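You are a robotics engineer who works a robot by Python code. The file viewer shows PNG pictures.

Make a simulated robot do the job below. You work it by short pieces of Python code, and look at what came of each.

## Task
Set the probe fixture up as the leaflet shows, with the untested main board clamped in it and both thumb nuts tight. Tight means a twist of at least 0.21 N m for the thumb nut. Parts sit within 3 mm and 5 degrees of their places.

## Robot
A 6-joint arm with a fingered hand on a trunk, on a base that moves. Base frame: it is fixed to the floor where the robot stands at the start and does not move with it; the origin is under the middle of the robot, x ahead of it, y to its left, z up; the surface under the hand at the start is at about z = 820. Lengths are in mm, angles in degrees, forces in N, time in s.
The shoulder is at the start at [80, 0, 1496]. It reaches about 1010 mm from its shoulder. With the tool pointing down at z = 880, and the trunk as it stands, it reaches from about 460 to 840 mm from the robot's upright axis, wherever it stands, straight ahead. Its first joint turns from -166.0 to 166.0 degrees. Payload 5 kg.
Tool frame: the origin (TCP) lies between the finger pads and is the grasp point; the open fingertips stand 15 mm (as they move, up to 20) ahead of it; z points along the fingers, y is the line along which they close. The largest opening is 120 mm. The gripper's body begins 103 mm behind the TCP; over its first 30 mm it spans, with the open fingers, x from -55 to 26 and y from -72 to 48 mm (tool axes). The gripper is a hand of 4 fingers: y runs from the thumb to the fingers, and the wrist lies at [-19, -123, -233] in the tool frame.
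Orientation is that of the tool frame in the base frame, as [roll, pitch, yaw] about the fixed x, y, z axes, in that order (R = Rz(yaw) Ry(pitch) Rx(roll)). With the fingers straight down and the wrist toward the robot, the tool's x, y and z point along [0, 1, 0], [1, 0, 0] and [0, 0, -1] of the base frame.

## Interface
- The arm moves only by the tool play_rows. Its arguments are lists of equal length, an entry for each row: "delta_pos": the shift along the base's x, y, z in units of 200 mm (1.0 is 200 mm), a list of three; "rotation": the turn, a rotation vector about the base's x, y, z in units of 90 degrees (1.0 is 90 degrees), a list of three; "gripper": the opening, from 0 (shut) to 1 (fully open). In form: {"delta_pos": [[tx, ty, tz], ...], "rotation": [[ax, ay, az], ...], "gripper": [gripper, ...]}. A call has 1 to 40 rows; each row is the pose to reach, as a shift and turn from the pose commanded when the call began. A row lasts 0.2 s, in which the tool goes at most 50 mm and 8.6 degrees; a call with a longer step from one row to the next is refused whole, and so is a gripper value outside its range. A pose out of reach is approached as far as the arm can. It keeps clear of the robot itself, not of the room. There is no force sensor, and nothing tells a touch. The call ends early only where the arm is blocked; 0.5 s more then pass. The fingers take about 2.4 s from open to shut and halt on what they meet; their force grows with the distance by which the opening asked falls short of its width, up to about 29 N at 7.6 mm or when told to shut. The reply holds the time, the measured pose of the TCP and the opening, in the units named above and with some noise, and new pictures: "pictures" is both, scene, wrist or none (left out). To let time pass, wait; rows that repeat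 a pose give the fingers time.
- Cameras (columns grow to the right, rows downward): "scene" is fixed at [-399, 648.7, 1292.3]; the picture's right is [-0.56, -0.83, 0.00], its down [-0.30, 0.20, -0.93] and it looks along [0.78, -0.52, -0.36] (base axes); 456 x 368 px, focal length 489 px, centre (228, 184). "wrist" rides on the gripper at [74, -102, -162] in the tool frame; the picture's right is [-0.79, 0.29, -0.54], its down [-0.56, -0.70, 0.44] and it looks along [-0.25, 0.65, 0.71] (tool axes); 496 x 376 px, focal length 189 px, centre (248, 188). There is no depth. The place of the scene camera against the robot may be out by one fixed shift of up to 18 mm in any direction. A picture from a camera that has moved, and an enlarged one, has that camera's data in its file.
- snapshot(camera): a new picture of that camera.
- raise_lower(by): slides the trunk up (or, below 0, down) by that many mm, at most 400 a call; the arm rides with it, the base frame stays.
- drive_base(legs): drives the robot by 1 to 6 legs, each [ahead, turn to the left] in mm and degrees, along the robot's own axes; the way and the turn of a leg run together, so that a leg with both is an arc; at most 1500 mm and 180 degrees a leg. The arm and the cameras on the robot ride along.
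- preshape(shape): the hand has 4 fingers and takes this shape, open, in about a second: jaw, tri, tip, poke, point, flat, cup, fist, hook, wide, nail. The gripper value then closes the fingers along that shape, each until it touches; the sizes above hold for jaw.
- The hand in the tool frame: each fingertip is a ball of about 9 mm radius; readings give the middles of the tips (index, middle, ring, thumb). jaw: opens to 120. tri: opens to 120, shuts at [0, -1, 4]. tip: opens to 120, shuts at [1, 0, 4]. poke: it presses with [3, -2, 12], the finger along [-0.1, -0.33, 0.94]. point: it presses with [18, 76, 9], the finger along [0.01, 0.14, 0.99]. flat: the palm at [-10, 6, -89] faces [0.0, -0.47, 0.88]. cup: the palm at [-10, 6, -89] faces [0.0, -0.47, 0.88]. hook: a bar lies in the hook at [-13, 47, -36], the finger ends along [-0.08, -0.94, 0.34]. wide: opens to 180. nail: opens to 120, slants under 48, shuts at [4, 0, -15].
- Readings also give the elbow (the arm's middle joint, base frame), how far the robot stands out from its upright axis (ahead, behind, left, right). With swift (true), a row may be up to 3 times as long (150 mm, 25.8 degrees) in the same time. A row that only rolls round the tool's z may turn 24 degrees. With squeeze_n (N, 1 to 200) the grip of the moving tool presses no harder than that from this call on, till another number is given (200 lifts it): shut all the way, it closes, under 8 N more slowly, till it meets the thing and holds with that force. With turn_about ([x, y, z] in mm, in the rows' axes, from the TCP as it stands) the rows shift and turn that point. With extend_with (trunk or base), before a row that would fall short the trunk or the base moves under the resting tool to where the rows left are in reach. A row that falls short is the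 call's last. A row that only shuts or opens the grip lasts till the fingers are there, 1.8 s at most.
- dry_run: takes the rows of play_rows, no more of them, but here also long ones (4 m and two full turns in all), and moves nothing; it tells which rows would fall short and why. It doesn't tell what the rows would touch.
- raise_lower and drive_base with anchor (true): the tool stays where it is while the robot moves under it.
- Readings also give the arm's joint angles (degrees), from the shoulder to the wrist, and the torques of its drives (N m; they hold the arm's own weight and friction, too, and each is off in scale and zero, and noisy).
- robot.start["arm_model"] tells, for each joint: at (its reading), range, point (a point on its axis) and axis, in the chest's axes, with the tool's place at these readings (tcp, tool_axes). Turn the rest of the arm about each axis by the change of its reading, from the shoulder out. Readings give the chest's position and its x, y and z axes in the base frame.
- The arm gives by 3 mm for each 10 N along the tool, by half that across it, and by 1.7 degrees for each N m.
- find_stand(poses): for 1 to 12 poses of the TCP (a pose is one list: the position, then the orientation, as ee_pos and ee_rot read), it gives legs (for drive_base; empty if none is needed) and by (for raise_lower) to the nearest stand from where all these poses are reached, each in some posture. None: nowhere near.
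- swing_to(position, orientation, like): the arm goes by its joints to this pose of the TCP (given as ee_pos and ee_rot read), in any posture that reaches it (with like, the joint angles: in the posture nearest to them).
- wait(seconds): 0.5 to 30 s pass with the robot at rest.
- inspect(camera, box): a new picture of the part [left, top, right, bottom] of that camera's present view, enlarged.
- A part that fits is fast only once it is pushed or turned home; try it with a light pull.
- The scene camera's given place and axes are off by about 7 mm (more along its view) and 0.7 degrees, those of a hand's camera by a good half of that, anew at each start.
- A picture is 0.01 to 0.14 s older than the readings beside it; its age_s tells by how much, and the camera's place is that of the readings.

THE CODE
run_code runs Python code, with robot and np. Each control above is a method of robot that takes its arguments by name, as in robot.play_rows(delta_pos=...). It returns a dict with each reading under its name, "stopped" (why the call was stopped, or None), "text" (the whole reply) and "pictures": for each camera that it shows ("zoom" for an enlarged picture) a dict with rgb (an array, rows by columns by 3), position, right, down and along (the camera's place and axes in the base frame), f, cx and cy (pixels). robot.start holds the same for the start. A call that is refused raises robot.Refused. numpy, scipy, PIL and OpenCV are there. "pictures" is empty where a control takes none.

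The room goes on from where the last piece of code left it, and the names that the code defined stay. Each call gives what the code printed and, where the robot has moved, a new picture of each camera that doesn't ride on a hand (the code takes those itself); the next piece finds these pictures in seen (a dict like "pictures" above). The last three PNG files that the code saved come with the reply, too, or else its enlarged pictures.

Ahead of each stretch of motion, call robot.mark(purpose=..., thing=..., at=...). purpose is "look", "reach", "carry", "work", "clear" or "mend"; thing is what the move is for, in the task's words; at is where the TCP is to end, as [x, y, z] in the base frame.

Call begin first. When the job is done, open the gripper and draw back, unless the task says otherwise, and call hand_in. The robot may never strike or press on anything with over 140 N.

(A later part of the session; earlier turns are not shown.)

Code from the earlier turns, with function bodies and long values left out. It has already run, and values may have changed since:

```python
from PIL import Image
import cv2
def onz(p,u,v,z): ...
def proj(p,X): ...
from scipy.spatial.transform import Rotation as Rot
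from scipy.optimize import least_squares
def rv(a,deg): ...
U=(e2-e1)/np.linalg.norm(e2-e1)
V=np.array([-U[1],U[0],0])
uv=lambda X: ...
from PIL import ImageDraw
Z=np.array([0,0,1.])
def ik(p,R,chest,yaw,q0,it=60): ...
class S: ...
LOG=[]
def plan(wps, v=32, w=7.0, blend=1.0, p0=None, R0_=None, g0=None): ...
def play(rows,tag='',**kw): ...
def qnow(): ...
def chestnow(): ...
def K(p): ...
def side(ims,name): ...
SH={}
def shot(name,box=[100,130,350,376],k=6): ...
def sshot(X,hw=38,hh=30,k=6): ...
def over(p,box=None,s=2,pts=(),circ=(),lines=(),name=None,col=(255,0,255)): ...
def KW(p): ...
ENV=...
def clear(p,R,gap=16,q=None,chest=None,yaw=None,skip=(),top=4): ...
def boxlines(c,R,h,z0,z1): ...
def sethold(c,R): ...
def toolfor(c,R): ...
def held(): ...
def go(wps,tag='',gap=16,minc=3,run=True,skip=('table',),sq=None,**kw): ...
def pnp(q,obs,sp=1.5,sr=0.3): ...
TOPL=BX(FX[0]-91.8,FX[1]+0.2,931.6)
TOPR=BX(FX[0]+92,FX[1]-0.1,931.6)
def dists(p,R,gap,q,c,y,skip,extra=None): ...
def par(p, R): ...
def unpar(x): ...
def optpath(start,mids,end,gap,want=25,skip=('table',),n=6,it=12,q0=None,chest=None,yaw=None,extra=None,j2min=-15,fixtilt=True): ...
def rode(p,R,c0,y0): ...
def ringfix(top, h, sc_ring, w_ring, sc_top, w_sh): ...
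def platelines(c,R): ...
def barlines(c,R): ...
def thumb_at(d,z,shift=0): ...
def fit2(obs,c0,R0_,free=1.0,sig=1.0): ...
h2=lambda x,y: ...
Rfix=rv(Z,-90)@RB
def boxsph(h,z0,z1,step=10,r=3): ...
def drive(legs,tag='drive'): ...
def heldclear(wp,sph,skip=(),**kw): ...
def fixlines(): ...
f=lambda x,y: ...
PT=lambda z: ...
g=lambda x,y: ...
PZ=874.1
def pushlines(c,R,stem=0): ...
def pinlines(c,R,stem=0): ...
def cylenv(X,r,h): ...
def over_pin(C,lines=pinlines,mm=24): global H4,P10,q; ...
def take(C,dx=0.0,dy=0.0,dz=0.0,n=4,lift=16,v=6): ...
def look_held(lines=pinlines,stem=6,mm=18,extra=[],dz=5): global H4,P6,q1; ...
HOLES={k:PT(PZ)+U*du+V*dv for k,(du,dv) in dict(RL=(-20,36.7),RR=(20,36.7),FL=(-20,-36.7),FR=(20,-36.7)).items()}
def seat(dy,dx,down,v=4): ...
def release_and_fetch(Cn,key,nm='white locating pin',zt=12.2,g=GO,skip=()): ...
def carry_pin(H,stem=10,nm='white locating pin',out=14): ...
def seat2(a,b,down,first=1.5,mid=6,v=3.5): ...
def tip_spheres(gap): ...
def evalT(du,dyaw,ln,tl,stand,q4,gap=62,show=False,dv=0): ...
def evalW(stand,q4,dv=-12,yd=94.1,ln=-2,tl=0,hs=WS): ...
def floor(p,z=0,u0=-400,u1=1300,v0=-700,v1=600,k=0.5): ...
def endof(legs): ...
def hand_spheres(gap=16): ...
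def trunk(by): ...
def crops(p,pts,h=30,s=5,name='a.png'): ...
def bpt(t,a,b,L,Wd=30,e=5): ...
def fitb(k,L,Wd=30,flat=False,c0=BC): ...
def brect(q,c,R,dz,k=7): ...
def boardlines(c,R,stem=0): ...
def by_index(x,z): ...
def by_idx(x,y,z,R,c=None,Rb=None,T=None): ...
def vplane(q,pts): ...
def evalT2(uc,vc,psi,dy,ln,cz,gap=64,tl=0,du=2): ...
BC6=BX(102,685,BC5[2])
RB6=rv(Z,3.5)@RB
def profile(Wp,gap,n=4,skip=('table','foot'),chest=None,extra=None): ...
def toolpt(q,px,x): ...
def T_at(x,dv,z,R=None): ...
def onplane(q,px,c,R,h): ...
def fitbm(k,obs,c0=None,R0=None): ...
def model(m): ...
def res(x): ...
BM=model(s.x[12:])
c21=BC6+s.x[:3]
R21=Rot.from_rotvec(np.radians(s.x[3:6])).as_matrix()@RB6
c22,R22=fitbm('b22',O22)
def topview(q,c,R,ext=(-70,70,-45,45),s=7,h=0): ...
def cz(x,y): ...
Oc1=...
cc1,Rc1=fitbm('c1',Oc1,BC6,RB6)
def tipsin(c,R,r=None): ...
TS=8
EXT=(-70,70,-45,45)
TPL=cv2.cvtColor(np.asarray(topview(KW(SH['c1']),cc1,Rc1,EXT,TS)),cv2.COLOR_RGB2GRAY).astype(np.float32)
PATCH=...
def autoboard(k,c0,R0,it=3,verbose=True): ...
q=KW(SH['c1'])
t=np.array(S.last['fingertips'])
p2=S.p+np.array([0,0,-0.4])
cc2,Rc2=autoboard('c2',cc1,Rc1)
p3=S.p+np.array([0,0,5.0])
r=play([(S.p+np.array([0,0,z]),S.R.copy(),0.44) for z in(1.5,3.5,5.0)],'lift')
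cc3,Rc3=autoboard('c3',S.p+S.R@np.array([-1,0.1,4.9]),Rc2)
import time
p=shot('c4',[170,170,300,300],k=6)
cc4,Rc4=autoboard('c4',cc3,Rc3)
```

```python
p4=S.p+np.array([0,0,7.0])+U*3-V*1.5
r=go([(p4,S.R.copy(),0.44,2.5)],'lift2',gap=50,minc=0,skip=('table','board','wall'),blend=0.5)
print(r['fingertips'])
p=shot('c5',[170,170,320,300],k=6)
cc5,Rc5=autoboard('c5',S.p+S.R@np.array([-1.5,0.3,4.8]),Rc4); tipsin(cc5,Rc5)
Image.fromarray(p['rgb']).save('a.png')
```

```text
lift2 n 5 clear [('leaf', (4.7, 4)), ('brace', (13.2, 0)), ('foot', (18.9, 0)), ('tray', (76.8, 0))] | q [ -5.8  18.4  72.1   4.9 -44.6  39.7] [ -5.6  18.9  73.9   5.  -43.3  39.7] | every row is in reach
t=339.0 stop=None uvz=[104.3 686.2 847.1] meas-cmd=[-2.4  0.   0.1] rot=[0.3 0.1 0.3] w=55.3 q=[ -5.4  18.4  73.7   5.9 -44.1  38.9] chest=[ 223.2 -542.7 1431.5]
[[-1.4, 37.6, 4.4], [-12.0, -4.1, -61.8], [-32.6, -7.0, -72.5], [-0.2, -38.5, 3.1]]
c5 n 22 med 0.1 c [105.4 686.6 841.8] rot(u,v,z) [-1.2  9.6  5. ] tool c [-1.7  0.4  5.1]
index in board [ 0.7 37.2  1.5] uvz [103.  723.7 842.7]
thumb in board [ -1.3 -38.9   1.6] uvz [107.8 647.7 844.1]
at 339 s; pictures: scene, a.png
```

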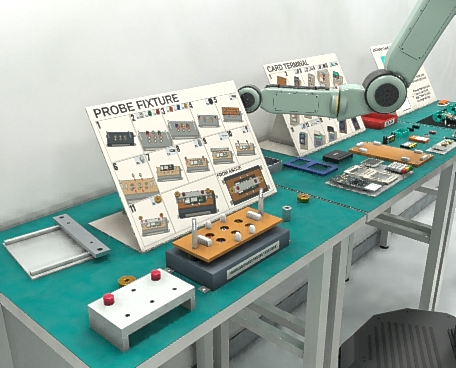

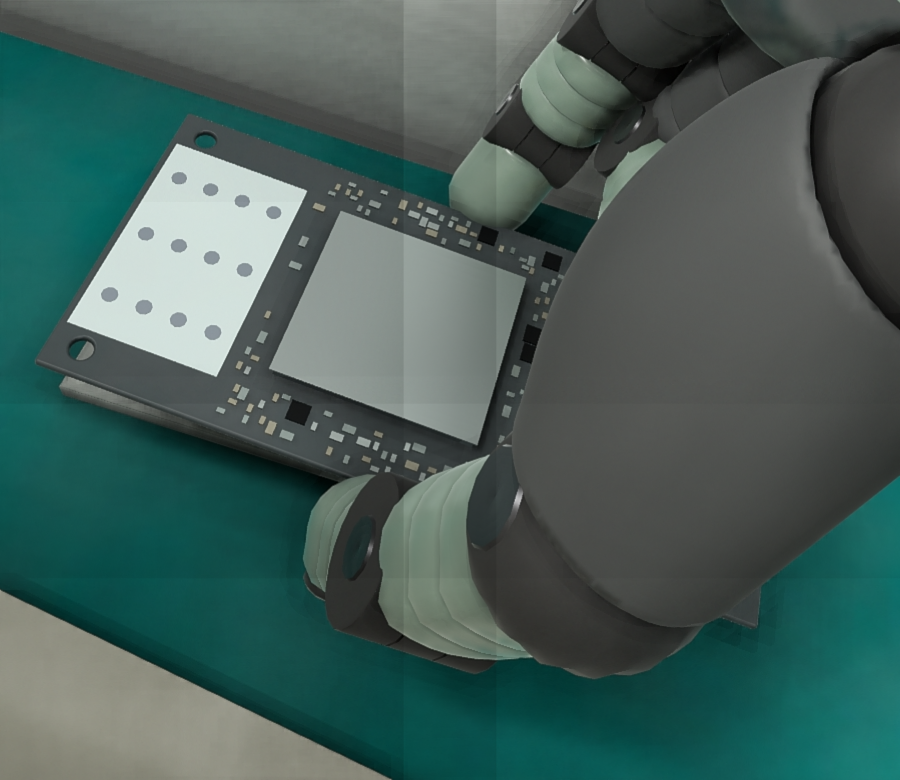

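```python
cL,RL=cc5,Rc5
for k in('c6','c7'):
    r=robot.wait(seconds=1.0); S.last=r; print(r['time_s'],r['gripper_width'],r['fingertips'])
    p=shot(k,[170,170,320,300],k=6)
    cL,RL=autoboard(k,cL,RL); tipsin(cL,RL)
```

```text
340.0 55.3 [[-1.4, 37.6, 4.4], [-12.0, -4.1, -61.8], [-32.6, -7.0, -72.5], [-0.2, -38.5, 3.1]]
c6 n 22 med 0.11 c [105.4 686.6 841.8] rot(u,v,z) [-1.2  9.8  5. ] tool c [-1.7  0.4  5.1]
index in board [ 0.7 37.2  1.5] uvz [103.  723.7 842.7]
thumb in board [ -1.4 -38.9   1.6] uvz [107.8 647.7 844.1]
341.0 55.3 [[-1.4, 37.6, 4.4], [-12.0, -4.1, -61.8], [-32.6, -7.0, -72.5], [-0.2, -38.5, 3.1]]
c7 n 22 med 0.1 c [105.4 686.6 841.8] rot(u,v,z) [-1.2  9.9  5. ] tool c [-1.7  0.4  5.1]
index in board [ 0.7 37.2  1.6] uvz [103.  723.7 842.7]
thumb in board [ -1.4 -38.9   1.6] uvz [107.8 647.7 844.1]
at 341 s; pictures: scene, 2091_zoom.png, 2092_zoom.png, 2093_zoom.png
```

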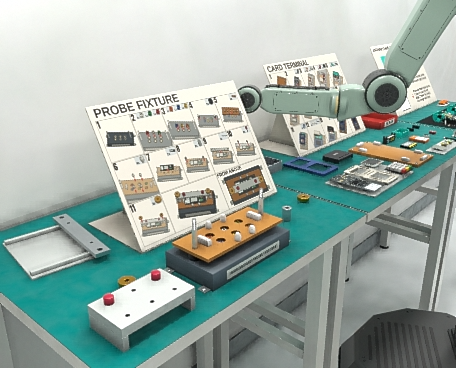

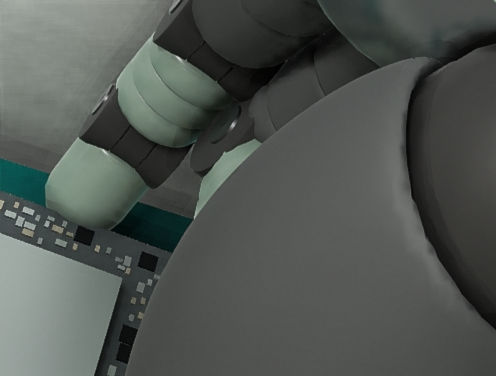

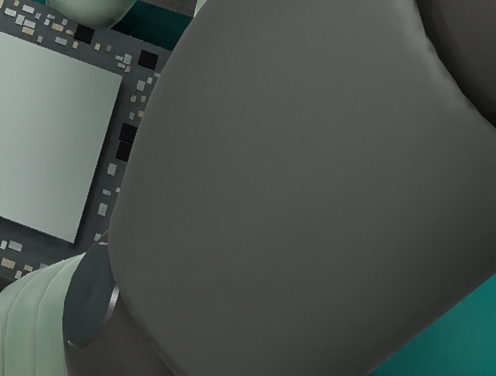

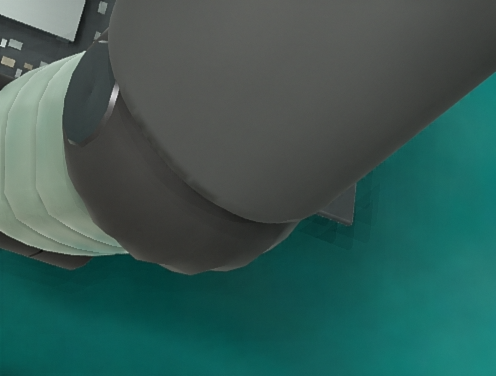

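```python
print(list(ENV)); print(uv(PT(PZ)),uv(np.degrees(Rot.from_matrix(Rfix@np.array([U,V,Z])).as_rotvec())),Rfix.round(3), RB6.round(3))
for t,p_,R_,r_ in LOG[-75:]:
    if r_['time_s']<280 and r_['time_s']>255: print(t,r_['time_s'],uv(p_))
s=robot.inspect(camera='scene',box=[230,110,400,250])['pictures']['zoom']
Image.fromarray(s['rgb']).resize((1140,920),Image.BICUBIC).save('a.png')
```

```text
['wall', 'leaf', 'leaf2', 'postL', 'postR', 'base', 'rack', 'table', 'brace', 'board', 'tray', 'foot', 'plate', 'sleeveA', 'nut1', 'sleeveB', 'blackB', 'nut2', 'blackA', 'bar', 'fplate', 'pushL', 'pushR', 'hRL', 'hRR', 'hFR', 'hFL']
[-111.3  308.6  874.1] [  0.   0. -90.] [[-1.   0.2  0. ]
 [-0.2 -1.   0. ]
 [ 0.   0.   1. ]] [[ 0.3  1.   0. ]
 [-1.   0.3  0. ]
 [ 0.   0.   1. ]]
rise 256.4 [ -70.  312. 1145.]
drive 261.5 [ 551.  -128.8 1145. ]
drive 270.0 [ 332.3  535.9 1145.7]
trunk 271.6 [ 332.3  535.9 1058.3]
wide 272.5 [ 332.3  535.9 1058.3]
toBoard 276.4 [ 86.4 680.  865. ]
downBoard 278.1 [ 86. 680. 833.]
closeBoard 279.4 [ 86.7 679.3 832.1]
at 341 s; pictures: a.png
```

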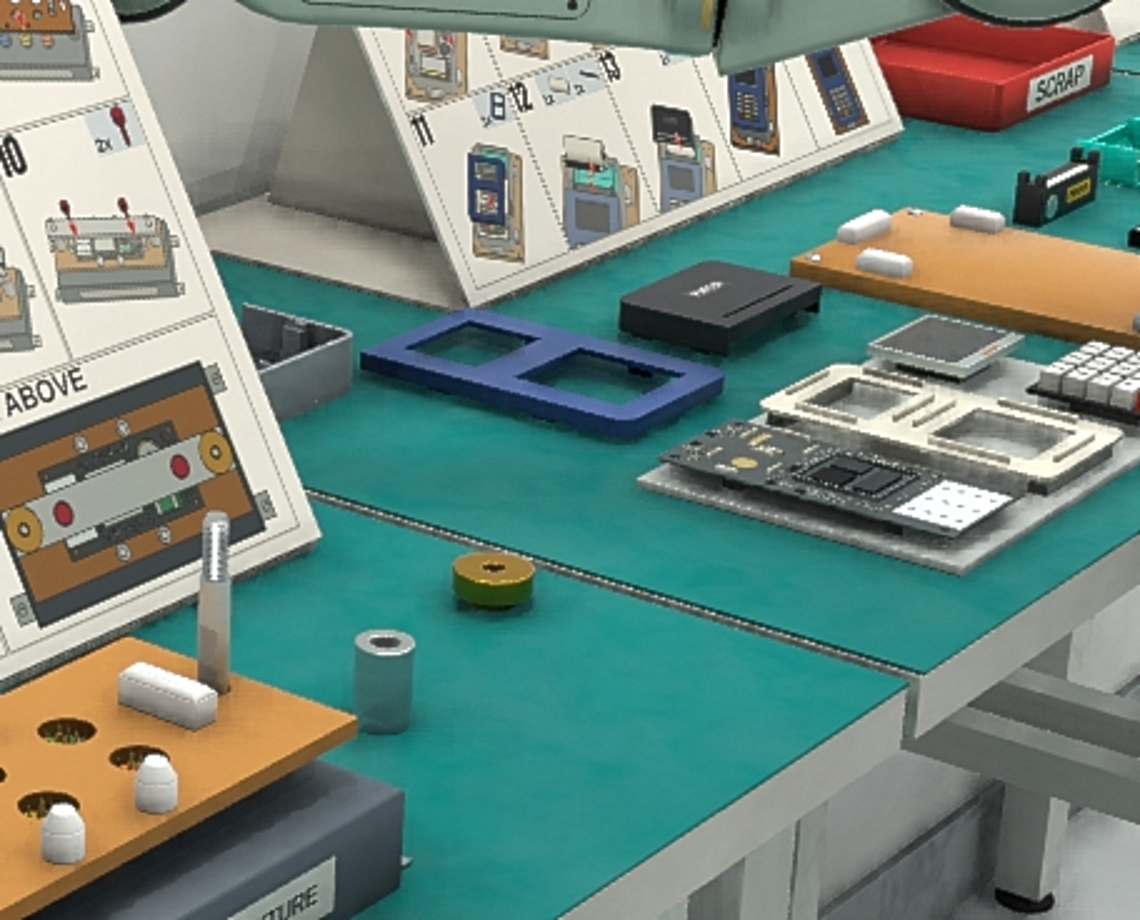

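```python
sethold(cL,RL); print(S.hc,S.hR.round(2))
def dboxuv(P,lo,hi):
    lo=np.array(lo,float); hi=np.array(hi,float); d=np.maximum(lo-P,P-hi); return np.linalg.norm(np.maximum(d,0),axis=1)+np.minimum(d.max(1),0)
ENV['board']=lambda P:dboxuv(P,[35,660,815],[136,722,831])
BS=boxsph((64,30),-1.6,3,step=12,r=3); BSt=np.c_[BS[:,:3]@S.hR.T+S.hc,BS[:,3]]
x0=par(S.p,S.R); print(x0)
Rlev=Rfix@rv(Z,90)
print('Rlev',uv(Rlev[:,0]*100),uv(Rlev[:,1]*100),uv(Rlev[:,2]*100))
pe,Re=toolfor(PT(PZ+40),Rlev); xe=par(pe,Re); print(xe)
c,y=chestnow()
for dz in(40,12):
    pe_,Re_=toolfor(PT(PZ+dz),Rlev); q,e=ik(pe_,Re_,c,y,qnow()); print(dz,q,e,clear(pe_,Re_,56,q,c,y,top=6))
```

```text
[-1.7  0.4  5.1] [[-0.9  0.   0.4]
 [ 0.   1.   0. ]
 [-0.4  0.  -0.9]]
[106.7 686.2 847.    4.   32.5  -0.3]
Rlev [100.   0.   0.] [ -0. 100.   0.] [  0.   0. 100.]
[-110.9  308.1  919.4   -0.6   22.6   -1.3]
40 [-58.7  25.4  78.5 -38.  -82.   93.9] 1.104698565474133e-05 [('hFL', 19.3), ('hRL', 21.5), ('hFR', 22.6), ('hRR', 23.9), ('postR', 29.4), ('fplate', 31.1)]
12 [-58.7  25.   74.4 -38.5 -78.5  96.8] 1.94415131916187e-05 [('hFL', 1.6), ('hRL', 2.6), ('fplate', 3.1), ('hFR', 4.1), ('hRR', 6.0), ('base', 23.2)]
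at 341 s; pictures: none, as the robot has not moved
```

```python
xh=xe.copy(); xh[2]=965
mids=[[150,682,852,6,33,-.3],[200,675,865,8,33,-.5],[255,660,910,8,29,-1],[300,600,960,5,25,-1],[310,470,985,3,23,-1],[250,370,985,0,23,-1],[40,318,982,0,22.6,-1.3]]
Wb=optpath(x0,mids,xh,56,want=22,skip=('table','wall','foot','board'),n=4,it=10,extra=BSt)
c,y=chestnow(); q=qnow(); names=[k for k in ENV]
for a,b in zip(Wb[:-1],Wb[1:]):
    for t in (0.33,0.66,1):
        x=a+(b-a)*t; p_,R_=unpar(x); q,e=ik(p_,R_,c,y,q); d=dists(p_,R_,56,q,c,y,(),BSt); o=np.argsort(d)[:4]
        print(x.round().astype(int),q.round(),[(names[i],round(d[i],1)) for i in o])
```

```text
min clear 20.5
[[107, 686, 847, 4, 33, 0], [154, 738, 831, 12, 38, 0], [191, 656, 891, 11, 35, 0], [242, 593, 913, 7, 30, -1], [290, 532, 936, 2, 25, -1], [285, 466, 960, -1, 21, -1], [155, 402, 969, 1, 23, -1], [23, 355, 969, 0, 23, -1], [-111, 308, 965, -1, 23, -1]]
[122 703 842   7  34   0] [ -2.  20.  70.  15. -43.  29.] [('wall', np.float64(-14.1)), ('board', np.float64(-1.7)), ('table', np.float64(1.3)), ('leaf', np.float64(25.6))]
[138 721 836  10  36   0] [  2.  22.  66.  25. -42.  18.] [('wall', np.float64(-35.5)), ('table', np.float64(-5.9)), ('board', np.float64(-3.9)), ('tray', np.float64(46.0))]
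[154 738 831  12  38   0] [  6.  25.  59.  35. -42.   6.] [('wall', np.float64(-57.4)), ('table', np.float64(-13.4)), ('board', np.float64(-1.7)), ('tray', np.float64(37.8))]
[166 711 851  12  37   0] [  6.  19.  72.  29. -47.  13.] [('wall', np.float64(-29.4)), ('table', np.float64(7.6)), ('board', np.float64(18.3)), ('tray', np.float64(37.5))]
[178 684 871  12  36   0] [  5.  14.  83.  25. -52.  17.] [('wall', np.float64(-1.3)), ('leaf', np.float64(22.7)), ('tray', np.float64(26.3)), ('table', np.float64(28.6))]
[191 656 891  11  35   0] [  5.  10.  93.  21. -57.  21.] [('tray', np.float64(21.9)), ('brace', np.float64(25.8)), ('wall', np.float64(27.6)), ('leaf', np.float64(29.6))]
[208 635 898  10  33  -1] [  4.   6.  99.  18. -60.  24.] [('brace', np.float64(23.2)), ('tray', np.float64(24.9)), ('leaf', np.float64(49.2)), ('wall', np.float64(50.9))]
[225 614 906   8  32  -1] [  4.   2. 105.  14. -62.  26.] [('tray', np.float64(33.7)), ('brace', np.float64(34.9)), ('leaf', np.float64(62.7)), ('table', np.float64(68.7))]
[242 593 913   7  30  -1] [  3.  -1. 111.  11. -64.  29.] [('tray', np.float64(43.2)), ('brace', np.float64(50.5)), ('leaf', np.float64(58.2)), ('table', np.float64(78.2))]
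[258 573 921   5  28  -1] [  3.  -4. 117.   8. -67.  31.] [('leaf', np.float64(39.5)), ('tray', np.float64(52.3)), ('brace', np.float64(66.9)), ('table', np.float64(87.3))]
[274 552 928   3  27  -1] [  2.  -7. 122.   5. -69.  33.] [('leaf', np.float64(24.3)), ('tray', np.float64(59.7)), ('brace', np.float64(83.4)), ('table', np.float64(94.7))]
[290 532 936   2  25  -1] [  1. -11. 126.   2. -71.  35.] [('leaf', np.float64(26.7)), ('tray', np.float64(68.1)), ('brace', np.float64(100.6)), ('table', np.float64(102.2))]
[289 510 944   1  24  -1] [ -3. -12. 130.  -2. -74.  39.] [('leaf', np.float64(24.1)), ('tray', np.float64(76.9)), ('brace', np.float64(99.4)), ('table', np.float64(110.2))]
[287 488 952   0  23  -1] [ -7. -14. 133.  -7. -76.  43.] [('leaf', np.float64(21.9)), ('tray', np.float64(84.9)), ('brace', np.float64(98.2)), ('table', np.float64(118.1))]
[285 466 960  -1  21  -1] [-12. -16. 136. -11. -79.  47.] [('leaf', np.float64(22.2)), ('tray', np.float64(93.1)), ('brace', np.float64(97.0)), ('table', np.float64(126.3))]
[242 445 963   0  22  -1] [-22. -13. 135. -17. -82.  55.] [('leaf', np.float64(26.3)), ('brace', np.float64(53.8)), ('tray', np.float64(102.3)), ('nut2', np.float64(124.3))]
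[199 424 966   0  22  -1] [-30. -10. 132. -22. -85.  61.] [('leaf', np.float64(32.9)), ('brace', np.float64(56.3)), ('tray', np.float64(114.2)), ('nut2', np.float64(118.3))]
[155 402 969   1  23  -1] [-38.  -6. 128. -26. -87.  66.] [('leaf', np.float64(54.0)), ('brace', np.float64(65.5)), ('sleeveB', np.float64(119.0)), ('nut2', np.float64(124.7))]
[111 387 969   1  23  -1] [-43.  -1. 123. -29. -89.  71.] [('leaf', np.float64(68.8)), ('brace', np.float64(81.3)), ('postR', np.float64(84.8)), ('fplate', np.float64(103.8))]
[ 68 371 969   0  23  -1] [-48.   4. 118. -32. -90.  75.] [('postR', np.float64(47.7)), ('leaf', np.float64(83.6)), ('fplate', np.float64(88.1)), ('brace', np.float64(97.1))]
[ 23 355 969   0  23  -1] [-51.   9. 111. -34. -91.  78.] [('postR', np.float64(32.6)), ('fplate', np.float64(76.3)), ('hRR', np.float64(86.8)), ('blackB', np.float64(90.2))]
[-21 339 968   0  23  -1] [-54.  15. 103. -35. -90.  82.] [('postR', np.float64(22.4)), ('fplate', np.float64(68.9)), ('hRR', np.float64(72.0)), ('hFR', np.float64(79.9))]
[-65 324 966   0  23  -1] [-57.  20.  94. -37. -89.  86.] [('postR', np.float64(26.6)), ('hFR', np.float64(65.9)), ('hRR', np.float64(68.7)), ('hRL', np.float64(70.6))]
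[-111  308  965   -1   23   -1] [-59.  27.  84. -38. -88.  90.] [('postR', np.float64(35.7)), ('postL', np.float64(35.8)), ('hFL', np.float64(63.4)), ('hFR', np.float64(65.5))]
at 341 s; pictures: none, as the robot has not moved
```

```python
def check(Wl,gap=56,extra=None,step=2,**kw):
    rows=plan(Wl,**kw); c,y=chestnow(); q=qnow(); names=list(ENV)
    for i,(p_,R_,g_) in enumerate(rows):
        q,e=ik(p_,R_,c,y,q); d=dists(p_,R_,gap,q,c,y,(),extra); o=np.argsort(d)[:3]
        if i%step==0 or i==len(rows)-1: print(i,par(p_,R_).round().astype(int),q.round().astype(int),[(names[j],round(float(d[j]),1)) for j in o])
W1=[unpar([118,686.5,847.5,4,33.5,-.3])+(0.44,5)]
W2=[unpar([150,686,850,5,35,-.3])+(0.44,11),unpar([182,679,864,8,35,-.3])+(0.44,14),unpar([210,645,894,9,33,-.6])+(0.44,20),unpar([250,590,918,6,29,-1])+(0.44,24),
    unpar([293,530,940,2,25,-1])+(0.44,26),unpar([290,455,962,0,22,-1])+(0.44,26),unpar([160,390,975,0,22.6,-1.3])+(0.44,30),unpar([20,345,976,0,22.6,-1.3])+(0.44,30),unpar([-95,312,970,-.6,22.6,-1.3])+(0.44,24),unpar(np.r_[xe[:2],935,xe[3:]])+(0.44,12)]
check(W1+W2,56,BSt,blend=1.5)
```

```text
0 [107 686 847   4  33   0] [ -6  18  74   5 -45  40] [('board', 2.3), ('leaf', 4.7), ('wall', 5.0)]
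2 [111 686 847   4  33   0] [ -5  18  74   6 -45  39] [('board', 3.9), ('wall', 4.9), ('leaf', 5.0)]
4 [124 686 848   4  34   0] [ -3  17  76   9 -45  36] [('wall', 4.7), ('board', 5.1), ('leaf', 5.6)]
6 [145 686 850   5  35   0] [ -1  15  79  13 -46  32] [('wall', 5.2), ('leaf', 5.4), ('board', 7.7)]
8 [169 681 859   7  35   0] [  2  13  83  17 -49  26] [('leaf', 4.7), ('wall', 7.9), ('table', 17.9)]
10 [192 666 875   8  34   0] [  4  10  90  19 -54  24] [('tray', 13.2), ('wall', 21.4), ('leaf', 21.6)]
12 [215 638 896   8  32  -1] [  5   6  99  16 -60  25] [('tray', 22.6), ('brace', 29.4), ('leaf', 49.6)]
14 [241 603 912   7  30  -1] [  4   0 110  12 -64  28] [('tray', 41.8), ('brace', 49.3), ('leaf', 64.5)]
16 [269 564 928   4  27  -1] [  3  -6 119   7 -69  31] [('leaf', 31.0), ('tray', 59.1), ('brace', 78.0)]
18 [289 521 942   2  25  -1] [  0 -11 128   1 -73  36] [('leaf', 25.2), ('tray', 75.2), ('brace', 99.7)]
20 [288 473 956   1  23  -1] [ -8 -16 135  -7 -76  43] [('leaf', 22.5), ('tray', 89.2), ('brace', 99.0)]
22 [255 438 965   0  22  -1] [-21 -15 137 -16 -81  54] [('leaf', 33.8), ('brace', 66.0), ('tray', 103.3)]
24 [202 411 971   0  22  -1] [-32 -11 134 -24 -86  63] [('leaf', 46.6), ('brace', 65.5), ('nut2', 122.1)]
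26 [148 387 975   0  23  -1] [-41  -5 129 -29 -90  69] [('leaf', 70.8), ('brace', 84.5), ('postR', 116.3)]
28 [ 91 368 975   0  23  -1] [-47   2 122 -32 -92  74] [('postR', 63.8), ('leaf', 89.1), ('fplate', 100.3)]
30 [ 35 350 976   0  23  -1] [-52   8 113 -34 -92  78] [('postR', 37.6), ('fplate', 83.6), ('hRR', 98.8)]
32 [-14 335 974   0  23  -1] [-55  14 105 -36 -92  81] [('postR', 29.4), ('fplate', 76.6), ('hRR', 79.0)]
34 [-60 322 972   0  23  -1] [-57  20  96 -37 -90  85] [('postR', 32.1), ('hFR', 72.2), ('hRR', 74.9)]
36 [-95 312 963  -1  23  -1] [-58  24  88 -37 -88  89] [('postR', 25.5), ('postL', 47.5), ('hFR', 60.9)]
38 [-107  309  944   -1   23   -1] [-59  25  83 -38 -85  91] [('postR', 20.4), ('postL', 28.5), ('hFL', 43.7)]
40 [-111  308  935   -1   23   -1] [-59  26  81 -38 -84  92] [('postR', 23.2), ('postL', 23.6), ('hFL', 34.3)]
41 [-111  308  935   -1   23   -1] [-59  26  81 -38 -84  92] [('postR', 23.3), ('postL', 23.5), ('hFL', 34.0)]
at 341 s; pictures: none, as the robot has not moved
```

```python
robot.mark(purpose='carry',thing='untested main board',at=list(map(float,toolfor(PT(PZ+12),Rlev)[0])))
W1=[unpar([117,686.6,847,4.6,34,-.3])+(0.44,4)]
r=go(W1,'out1',gap=56,minc=2,skip=('table','board'),sq=4.5,blend=0.6)
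print(r['fingertips'])
p=shot('c8',[170,170,320,300],k=6)
cL,RL=autoboard('c8',*held()); tipsin(cL,RL)
Image.fromarray(p['rgb']).save('a.png')
```

```text
out1 n 5 clear [('wall', (4.4, 3)), ('leaf', (4.8, 0)), ('brace', (13.7, 0)), ('foot', (19.6, 0))] | q [ -5.6  17.3  74.    5.2 -44.6  36.3] [ -3.9  18.3  74.9   8.8 -44.1  39.5] | every row is in reach
t=342.2 stop=None uvz=[117.2 686.  846.7] meas-cmd=[ 0.2 -0.6 -0.3] rot=[-0.1  0.2  0.2] w=55.2 q=[ -3.8  17.5  74.8   9.2 -44.4  35.9] chest=[ 223.3 -542.6 1431.5]
[[-0.5, 35.5, 4.5], [-12.2, -3.0, -64.2], [-33.4, -6.4, -73.6], [-1.6, -38.7, 4.0]]
c8 n 22 med 0.13 c [115.8 686.2 841.9] rot(u,v,z) [ 0.  11.9  6.1] tool c [-1.9 -0.3  4.9]
index in board [-0.1 35.8  0.8] uvz [112.2 721.8 843.1]
thumb in board [ -1.  -38.4   1. ] uvz [119.1 648.  842.6]
at 342 s; pictures: scene, a.png
```

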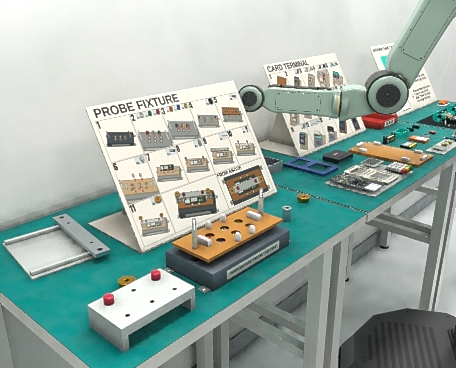

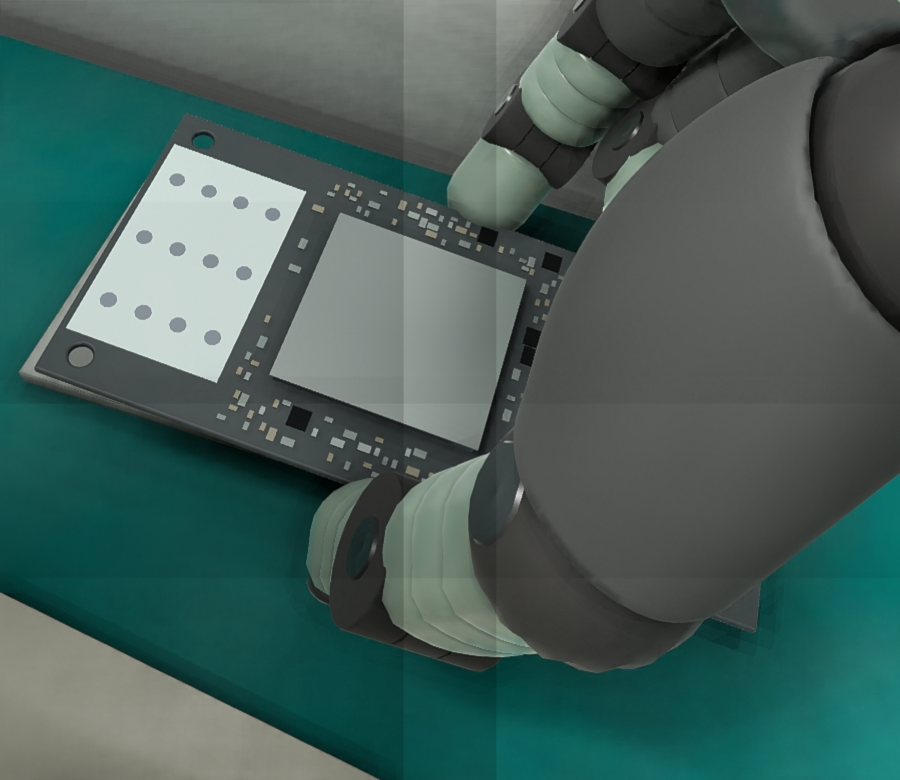

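```python
sethold(cL,RL); BSt=np.c_[BS[:,:3]@S.hR.T+S.hc,BS[:,3]]
Rlev2=rv(V,-0.9)@Rlev   # tracker reads -0.9 deg about v for a flat board
pe,Re=toolfor(PT(PZ+33),Rlev2); xe=par(pe,Re); print(xe)
W2=[unpar([150,686,849.5,5.5,35,-.3])+(0.44,10),unpar([182,679.5,863,8,35,-.3])+(0.44,14),unpar([210,645,894,9,33,-.6])+(0.44,20),unpar([250,590,918,6,29,-.6])+(0.44,24),
    unpar([295,530,940,2,25,-.6])+(0.44,26),unpar([292,453,962,0,22,-.6])+(0.44,26),unpar(np.r_[160,390,975,xe[3:]])+(0.44,30),unpar(np.r_[20,345,976,xe[3:]])+(0.44,30),unpar(np.r_[-100,311,970,xe[3:]])+(0.44,24),(pe,Re,0.44,12)]
heldclear(W2,BS,blend=1.5)
r=go(W2,'toFix',gap=56,minc=2,skip=('table','board'),blend=1.5)
print(r['fingertips'])
p=shot('c9',[130,150,350,330],k=6)
cL,RL=autoboard('c9',*held()); tipsin(cL,RL)
ps=sshot(PT(PZ+20),hw=70,hh=50)
side([Image.fromarray(p['rgb']),Image.fromarray(ps['rgb'])],'a.png')
```

```text
[-111.2  308.9  912.3   -1.6   21.2    0. ]
held clear [('board', (4.4, 0)), ('table', (6.8, 0)), ('tray', (9.9, 9)), ('hRL', (16.7, 42))]
toFix n 43 clear [('wall', (4.4, 0)), ('leaf', (4.5, 6)), ('hFL', (13.5, 42)), ('hRL', (14.3, 42))] | q [-58.3 -16.4  74.9 -36.8 -94.9  23.4] [  4.7  26.3 137.1  18.8 -44.1  94. ] | every row is in reach
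t=350.6 stop=None uvz=[-109.6  309.7  920.4] meas-cmd=[-0.1  0.4 -1.2] rot=[0.1 0.1 0.5] w=54.8 q=[-58.   26.2  78.4 -36.4 -83.6  92.4] chest=[ 222.7 -542.4 1431.9]
t=351.6 stop=None uvz=[-112.2  309.   912.4] meas-cmd=[-1.   0.   0.1] rot=[0.1 0.1 0.5] w=54.7 q=[-58.1  26.2  76.9 -36.5 -82.3  93.4] chest=[ 222.7 -542.5 1431.9]
[[-0.5, 35.5, 4.5], [-11.5, -3.0, -65.9], [-33.8, -6.1, -74.9], [1.5, -39.5, 4.0]]
c9 n 22 med 0.21 c [-112.   308.9  906.4] rot(u,v,z) [ 0.3 10.3 -1.6] tool c [-1.5 -0.   5.8]
index in board [-0.7 35.5  1.4] uvz [-111.4  344.5  907.9]
thumb in board [ -2.6 -39.5   2.5] uvz [-115.2  269.5  909.2]
at 352 s; pictures: scene
```

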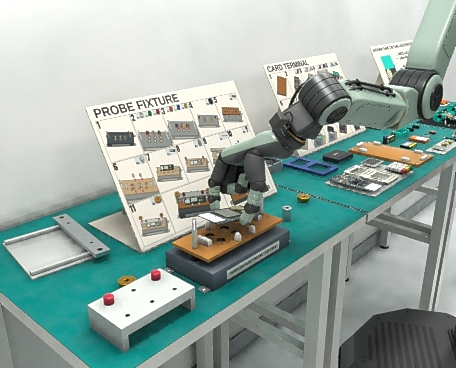

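```python
def ribs(): return sum([boxlines(PT(PZ)+Rlev@np.array([s*70,0,0]),Rlev,(5,18),0,11) for s in(-1,1)],[])
FL=platelines(PT(PZ),Rfix)+sum([pinlines(h,np.eye(3)) for h in (HOLES.values() if isinstance(HOLES,dict) else HOLES)],[])+ribs()
q=KW(SH['c9']); qs=K(ps)
BLn=boxlines(cL,RL,(64,30),-1.6,0)
over(q,None,1,lines=FL+BLn,name='b.png')
over(qs,None,1.6,lines=FL+BLn,name='c.png')
print(HOLES if not isinstance(HOLES,dict) else {k:uv(v) for k,v in HOLES.items()})
```

```text
{'RL': array([-131.2,  345.4,  874.1]), 'RR': array([-91.3, 345.3, 874.1]), 'FL': array([-131.2,  271.9,  874.1]), 'FR': array([-91.3, 271.9, 874.1])}
at 352 s; pictures: b.png, c.png
```

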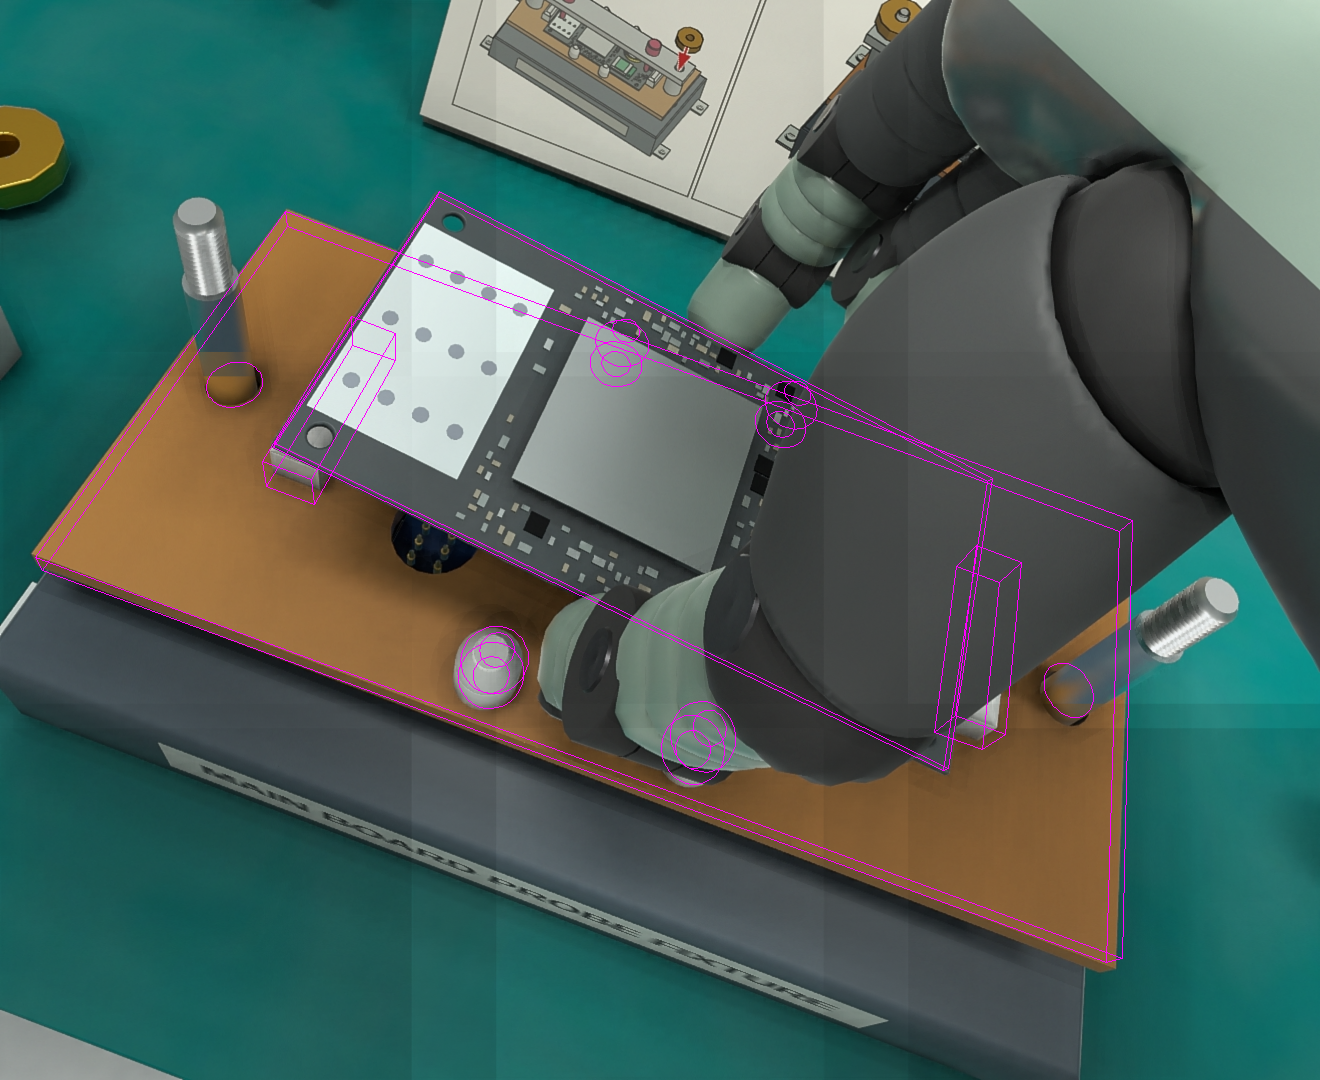

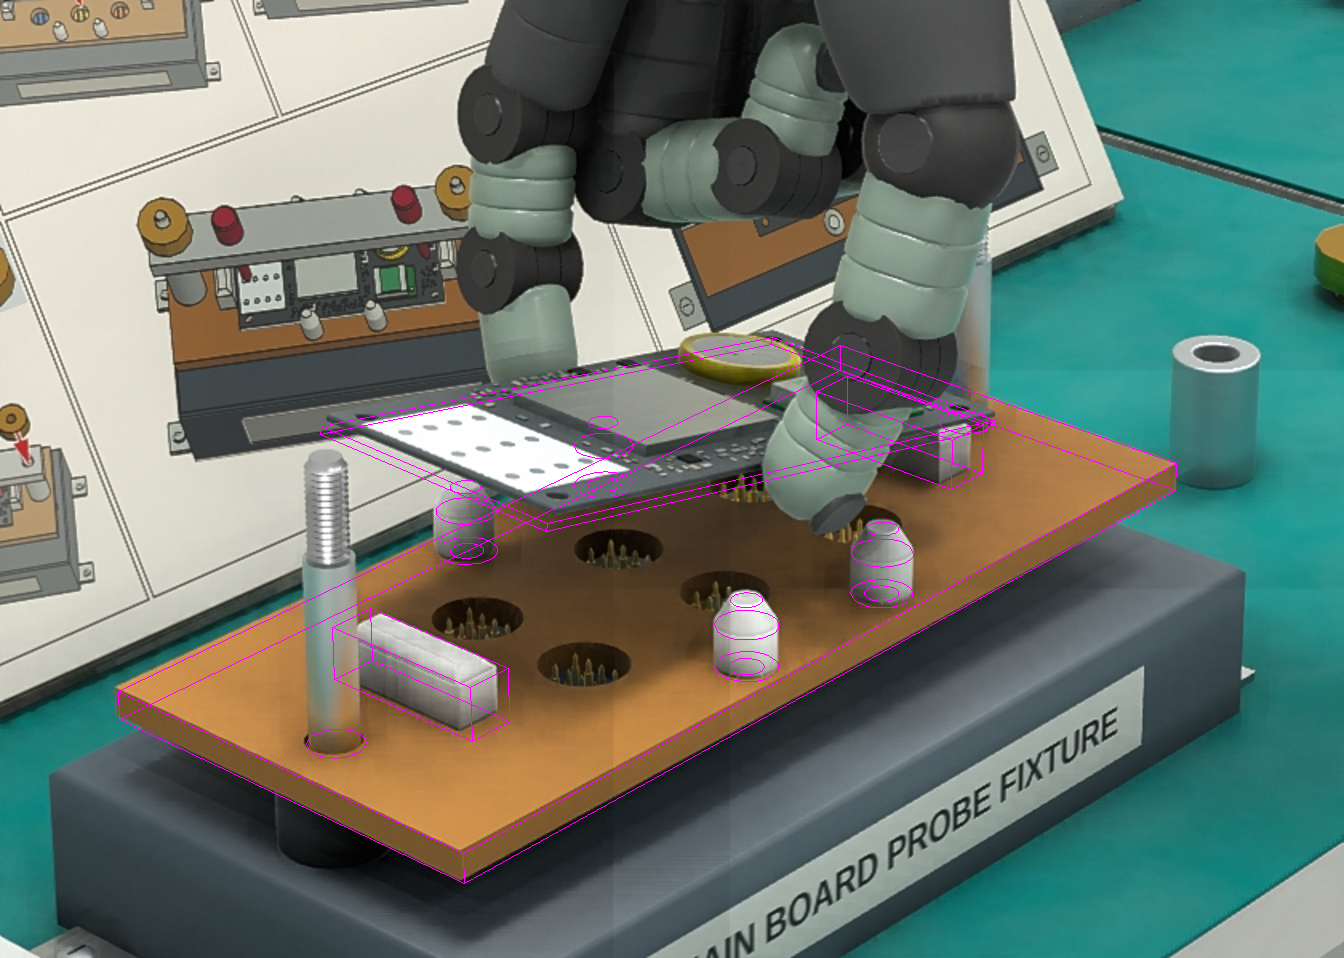

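```python
def tiles(q,pts,h=30,s=5,cols=4,name='a.png'):
    global TL; TL=[]; ims=[]
    I=Image.fromarray(np.asarray(q['rgb'])); n=len(pts); T=2*h*s
    out=Image.new('RGB',(cols*(T+4),((n-1)//cols+1)*(T+4)))
    for i,X in enumerate(pts):
        px=proj(q,X) if len(X)==3 else np.array(X,float); l,t=int(px[0])-h,int(px[1])-h
        m=I.crop((l,t,l+2*h,t+2*h)).resize((T,T),Image.BICUBIC); d=ImageDraw.Draw(m); x,y=(px[0]-l)*s,(px[1]-t)*s
        d.line([(x-5,y),(x+5,y)],fill=(255,0,255)); d.line([(x,y-5),(x,y+5)],fill=(255,0,255)); d.text((3,3),str(i),fill=(255,255,0))
        ox,oy=(i%cols)*(T+4),(i//cols)*(T+4); out.paste(m,(ox,oy)); TL.append((ox,oy,l,t,s))
    out.save(name); return list(TL)
def tl(i,x,y,T=None):
    ox,oy,l,t,s=(TL if T is None else T)[i]; return (l+(x-ox)/s,t+(y-oy)/s)
PC=lambda du,dv,z=0:PT(PZ)+Rlev@np.array([du,dv,z])
FP=[PC(-105,45),PC(-105,-45),PC(105,-45),TOPL,TOPR,PC(-20,-36.7,14),cL+RL@np.array([64,-30,0]),cL+RL@np.array([-64,-30,0])]
TW=tiles(q,FP,h=32,s=5,name='a.png')
SP=[cL+RL@np.array(v) for v in([-64,30,0],[-64,-30,0],[64,-30,0],[64,30,0])]+[PC(-105,45),PC(-105,-45),PC(105,-45),TOPL]
TSn=tiles(qs,SP,h=20,s=8,name='b.png')
```

```text
at 352 s; pictures: a.png, b.png
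```

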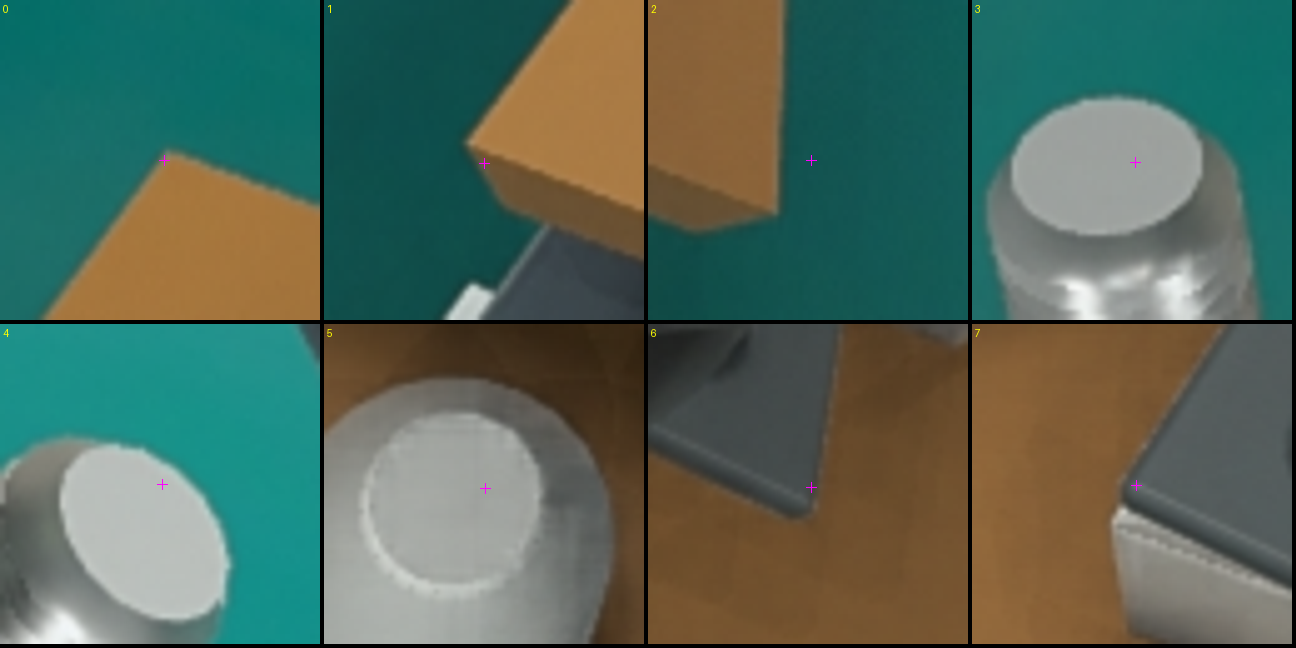

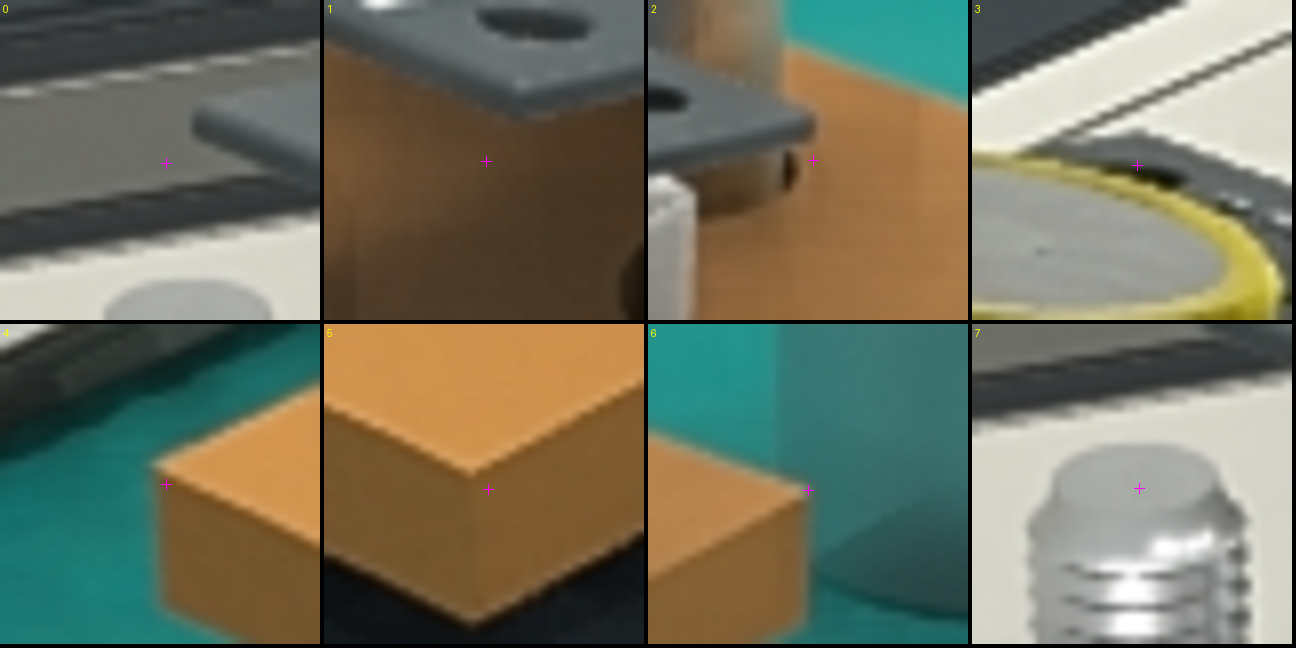

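```python
qw=pnp(q,[(FP[0],tl(0,168,149,TW),1),(FP[1],tl(1,466,143,TW),1),(FP[2],tl(2,778,213,TW),1),(FP[3],tl(3,1107,166,TW),1),(FP[4],tl(4,145,532,TW),1),(FP[5],tl(5,452,503,TW),1.5)],sp=3,sr=0.7)
qs2=pnp(qs,[(SP[4],tl(4,152,464,TSn),1),(SP[5],tl(5,471,474,TSn),1),(SP[6],tl(6,810,490,TSn),1),(SP[7],tl(7,1136,478,TSn),1)],sp=1.5,sr=0.05)
obs=[(qw,[64,-30,0],tl(6,812,510,TW)),(qw,[-64,-30,0],tl(7,1124,486,TW)),(qw,[-64,30,0],(438,192)),(qw,BM['h1'],(453,221)),(qw,BM['h2'],(320,436)),
     (qs2,[-64,30,0],tl(0,192,110,TSn)),(qs2,[-64,-30,0],tl(1,523,94,TSn)),(qs2,[64,-30,0],tl(2,818,114,TSn)),(qs2,[64,30,0],tl(3,1136,129,TSn))]
cb,Rb=fit2(obs,cL,RL,free=0.3)
print('board rel',(Rlev.T@(cb-PT(PZ))).round(1),'rot',np.degrees(Rot.from_matrix(Rlev.T@Rb).as_rotvec()).round(1))
# true tool pose from registered camera
def toolfrom(qreg,q0,st):
    A=lambda c:np.array([c['right'],c['down'],c['along']]).T
    dR=A(qreg)@A(q0).T; return np.array(qreg['position'])+dR@(st[0]-np.array(q0['position'])),dR@st[1]
pt,Rt=toolfrom(qw,q,SH['c9']['st']); print('true-cmd',uv(pt-S.p),uv(np.degrees(Rot.from_matrix(Rt@S.R.T).as_rotvec())))
t=np.array(S.last['fingertips'])
for i in(0,3): print((Rlev.T@(pt+Rt@t[i]-PT(PZ))).round(1),(Rb.T@(pt+Rt@t[i]-cb)).round(1))
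over(qs2,[250,170,650,360],3.5,lines=boxlines(cb,Rb,(64,30),-1.6,0),circ=[(pt+Rt@t[0],9),(pt+Rt@t[3],9)],name='a.png')
```

```text
pnp res [-0.3, 0.4, 0.1, 0.9, 0.0, -0.4, 0.4, -0.9, 0.2, 0.5, -0.8, -0.8] x [-0.27, -0.73, -0.37, 3.41, -1.43, 1.02]
pnp res [0.6, 0.9, 0.9, 0.4, -0.9, -1.0, -0.7, -0.4] x [0.0, -0.01, -0.04, 0.36, 0.48, 0.34]
fit c [-111.1, 309.18, 907.03] rot(u,v,z) [-0.48, 0.41, 0.61] shift2 [ 0.6 -0.1  0.4] res 2.5
board rel [ 0.2  0.5 32.9] rot [-0.3 10.7 -1. ]
true-cmd [ 0.8  1.1 -0.1] [-0.5  0.2  0.7]
[ 0.3 36.9 33.5] [-0.6 36.3  0.7]
[ -2.7 -38.1  35.3] [ -2.5 -38.7   1.7]
at 352 s; pictures: a.png
```

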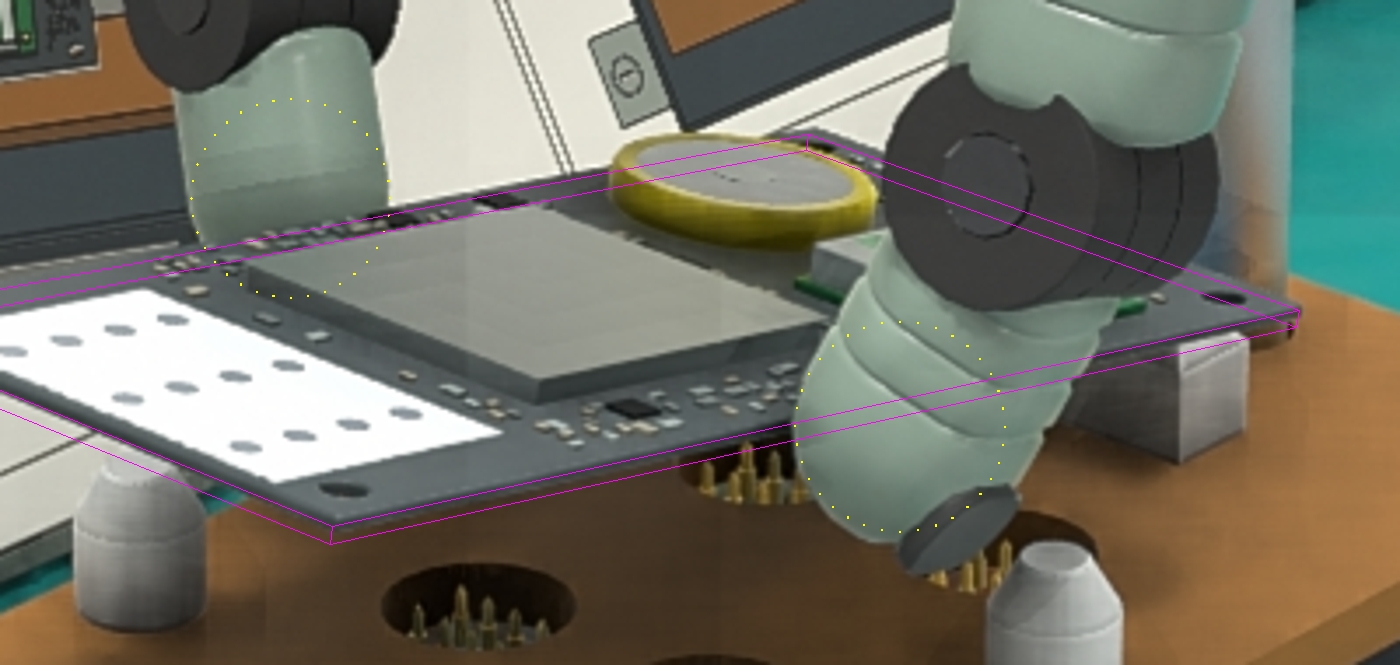

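```python
for n,px in(('L outer',(461,729)),('L inner',(496,712)),('R inner',(943,486)),('R outer',(969,472))):
    print(n,(Rlev.T@(onz(qs2,px[0]/1.6,px[1]/1.6,PZ)-PT(PZ))).round(1))
dR=rv(Z,1.0); tgt=PC(0.6,0,10.9)
shift=tgt-cb
pn=cb+dR@(S.p-cb)+shift; Rn=dR@S.R
print(uv(pn),uv(shift))
robot.mark(purpose='carry',thing='untested main board',at=list(map(float,pn)))
r=go([(pn+Z*14,Rn,0.44,4),(pn,Rn,0.44,3)],'lower',gap=56,minc=-2,skip=('table','board'),blend=0.6)
print(r['fingertips'])
p=shot('c10',[130,150,350,330],k=6); cL2,RL2=autoboard('c10',cL+shift,dR@RL); tipsin(cL2,RL2)
ps=sshot(PT(PZ+10),hw=60,hh=40); qs=K(ps)
Image.fromarray(p['rgb']).save('a.png'); over(qs,None,2,name='b.png')
```

```text
L outer [-73.4 -14.    0. ]
L inner [-64.4 -14.4   0. ]
R inner [ 64.8 -16.3   0. ]
R outer [ 73.4 -16.1   0. ]
[-110.8  308.4  890.3] [  0.4  -0.5 -22. ]
lower n 9 clear [('hFL', (2.1, 7)), ('hRL', (2.4, 7)), ('fplate', (2.8, 8)), ('hFR', (3.6, 8))] | q [-58.2  25.6  74.  -36.8 -82.5  93.7] [-58.1  26.3  76.6 -36.6 -79.3  95. ] | every row is in reach
t=353.5 stop=None uvz=[-111.4  308.3  891.1] meas-cmd=[-0.7 -0.1  0.8] rot=[0.1 0.1 0.4] w=55.2 q=[-57.9  25.6  74.3 -36.5 -79.2  94.3] chest=[ 222.9 -542.7 1431.9]
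[[-0.5, 35.5, 4.5], [-11.5, -3.0, -65.9], [-33.8, -6.1, -74.9], [-0.4, -38.3, 2.7]]
c10 n 22 med 0.2 c [-110.8  308.4  884.6] rot(u,v,z) [-0.3  9.7  0.7] tool c [-2.1  0.   5.3]
index in board [-0.5 35.5  1.4] uvz [-111.5  343.9  885.9]
thumb in board [ -2.  -38.3   2.6] uvz [-111.8  270.1  887.7]
at 354 s; pictures: scene, a.png, b.png
```

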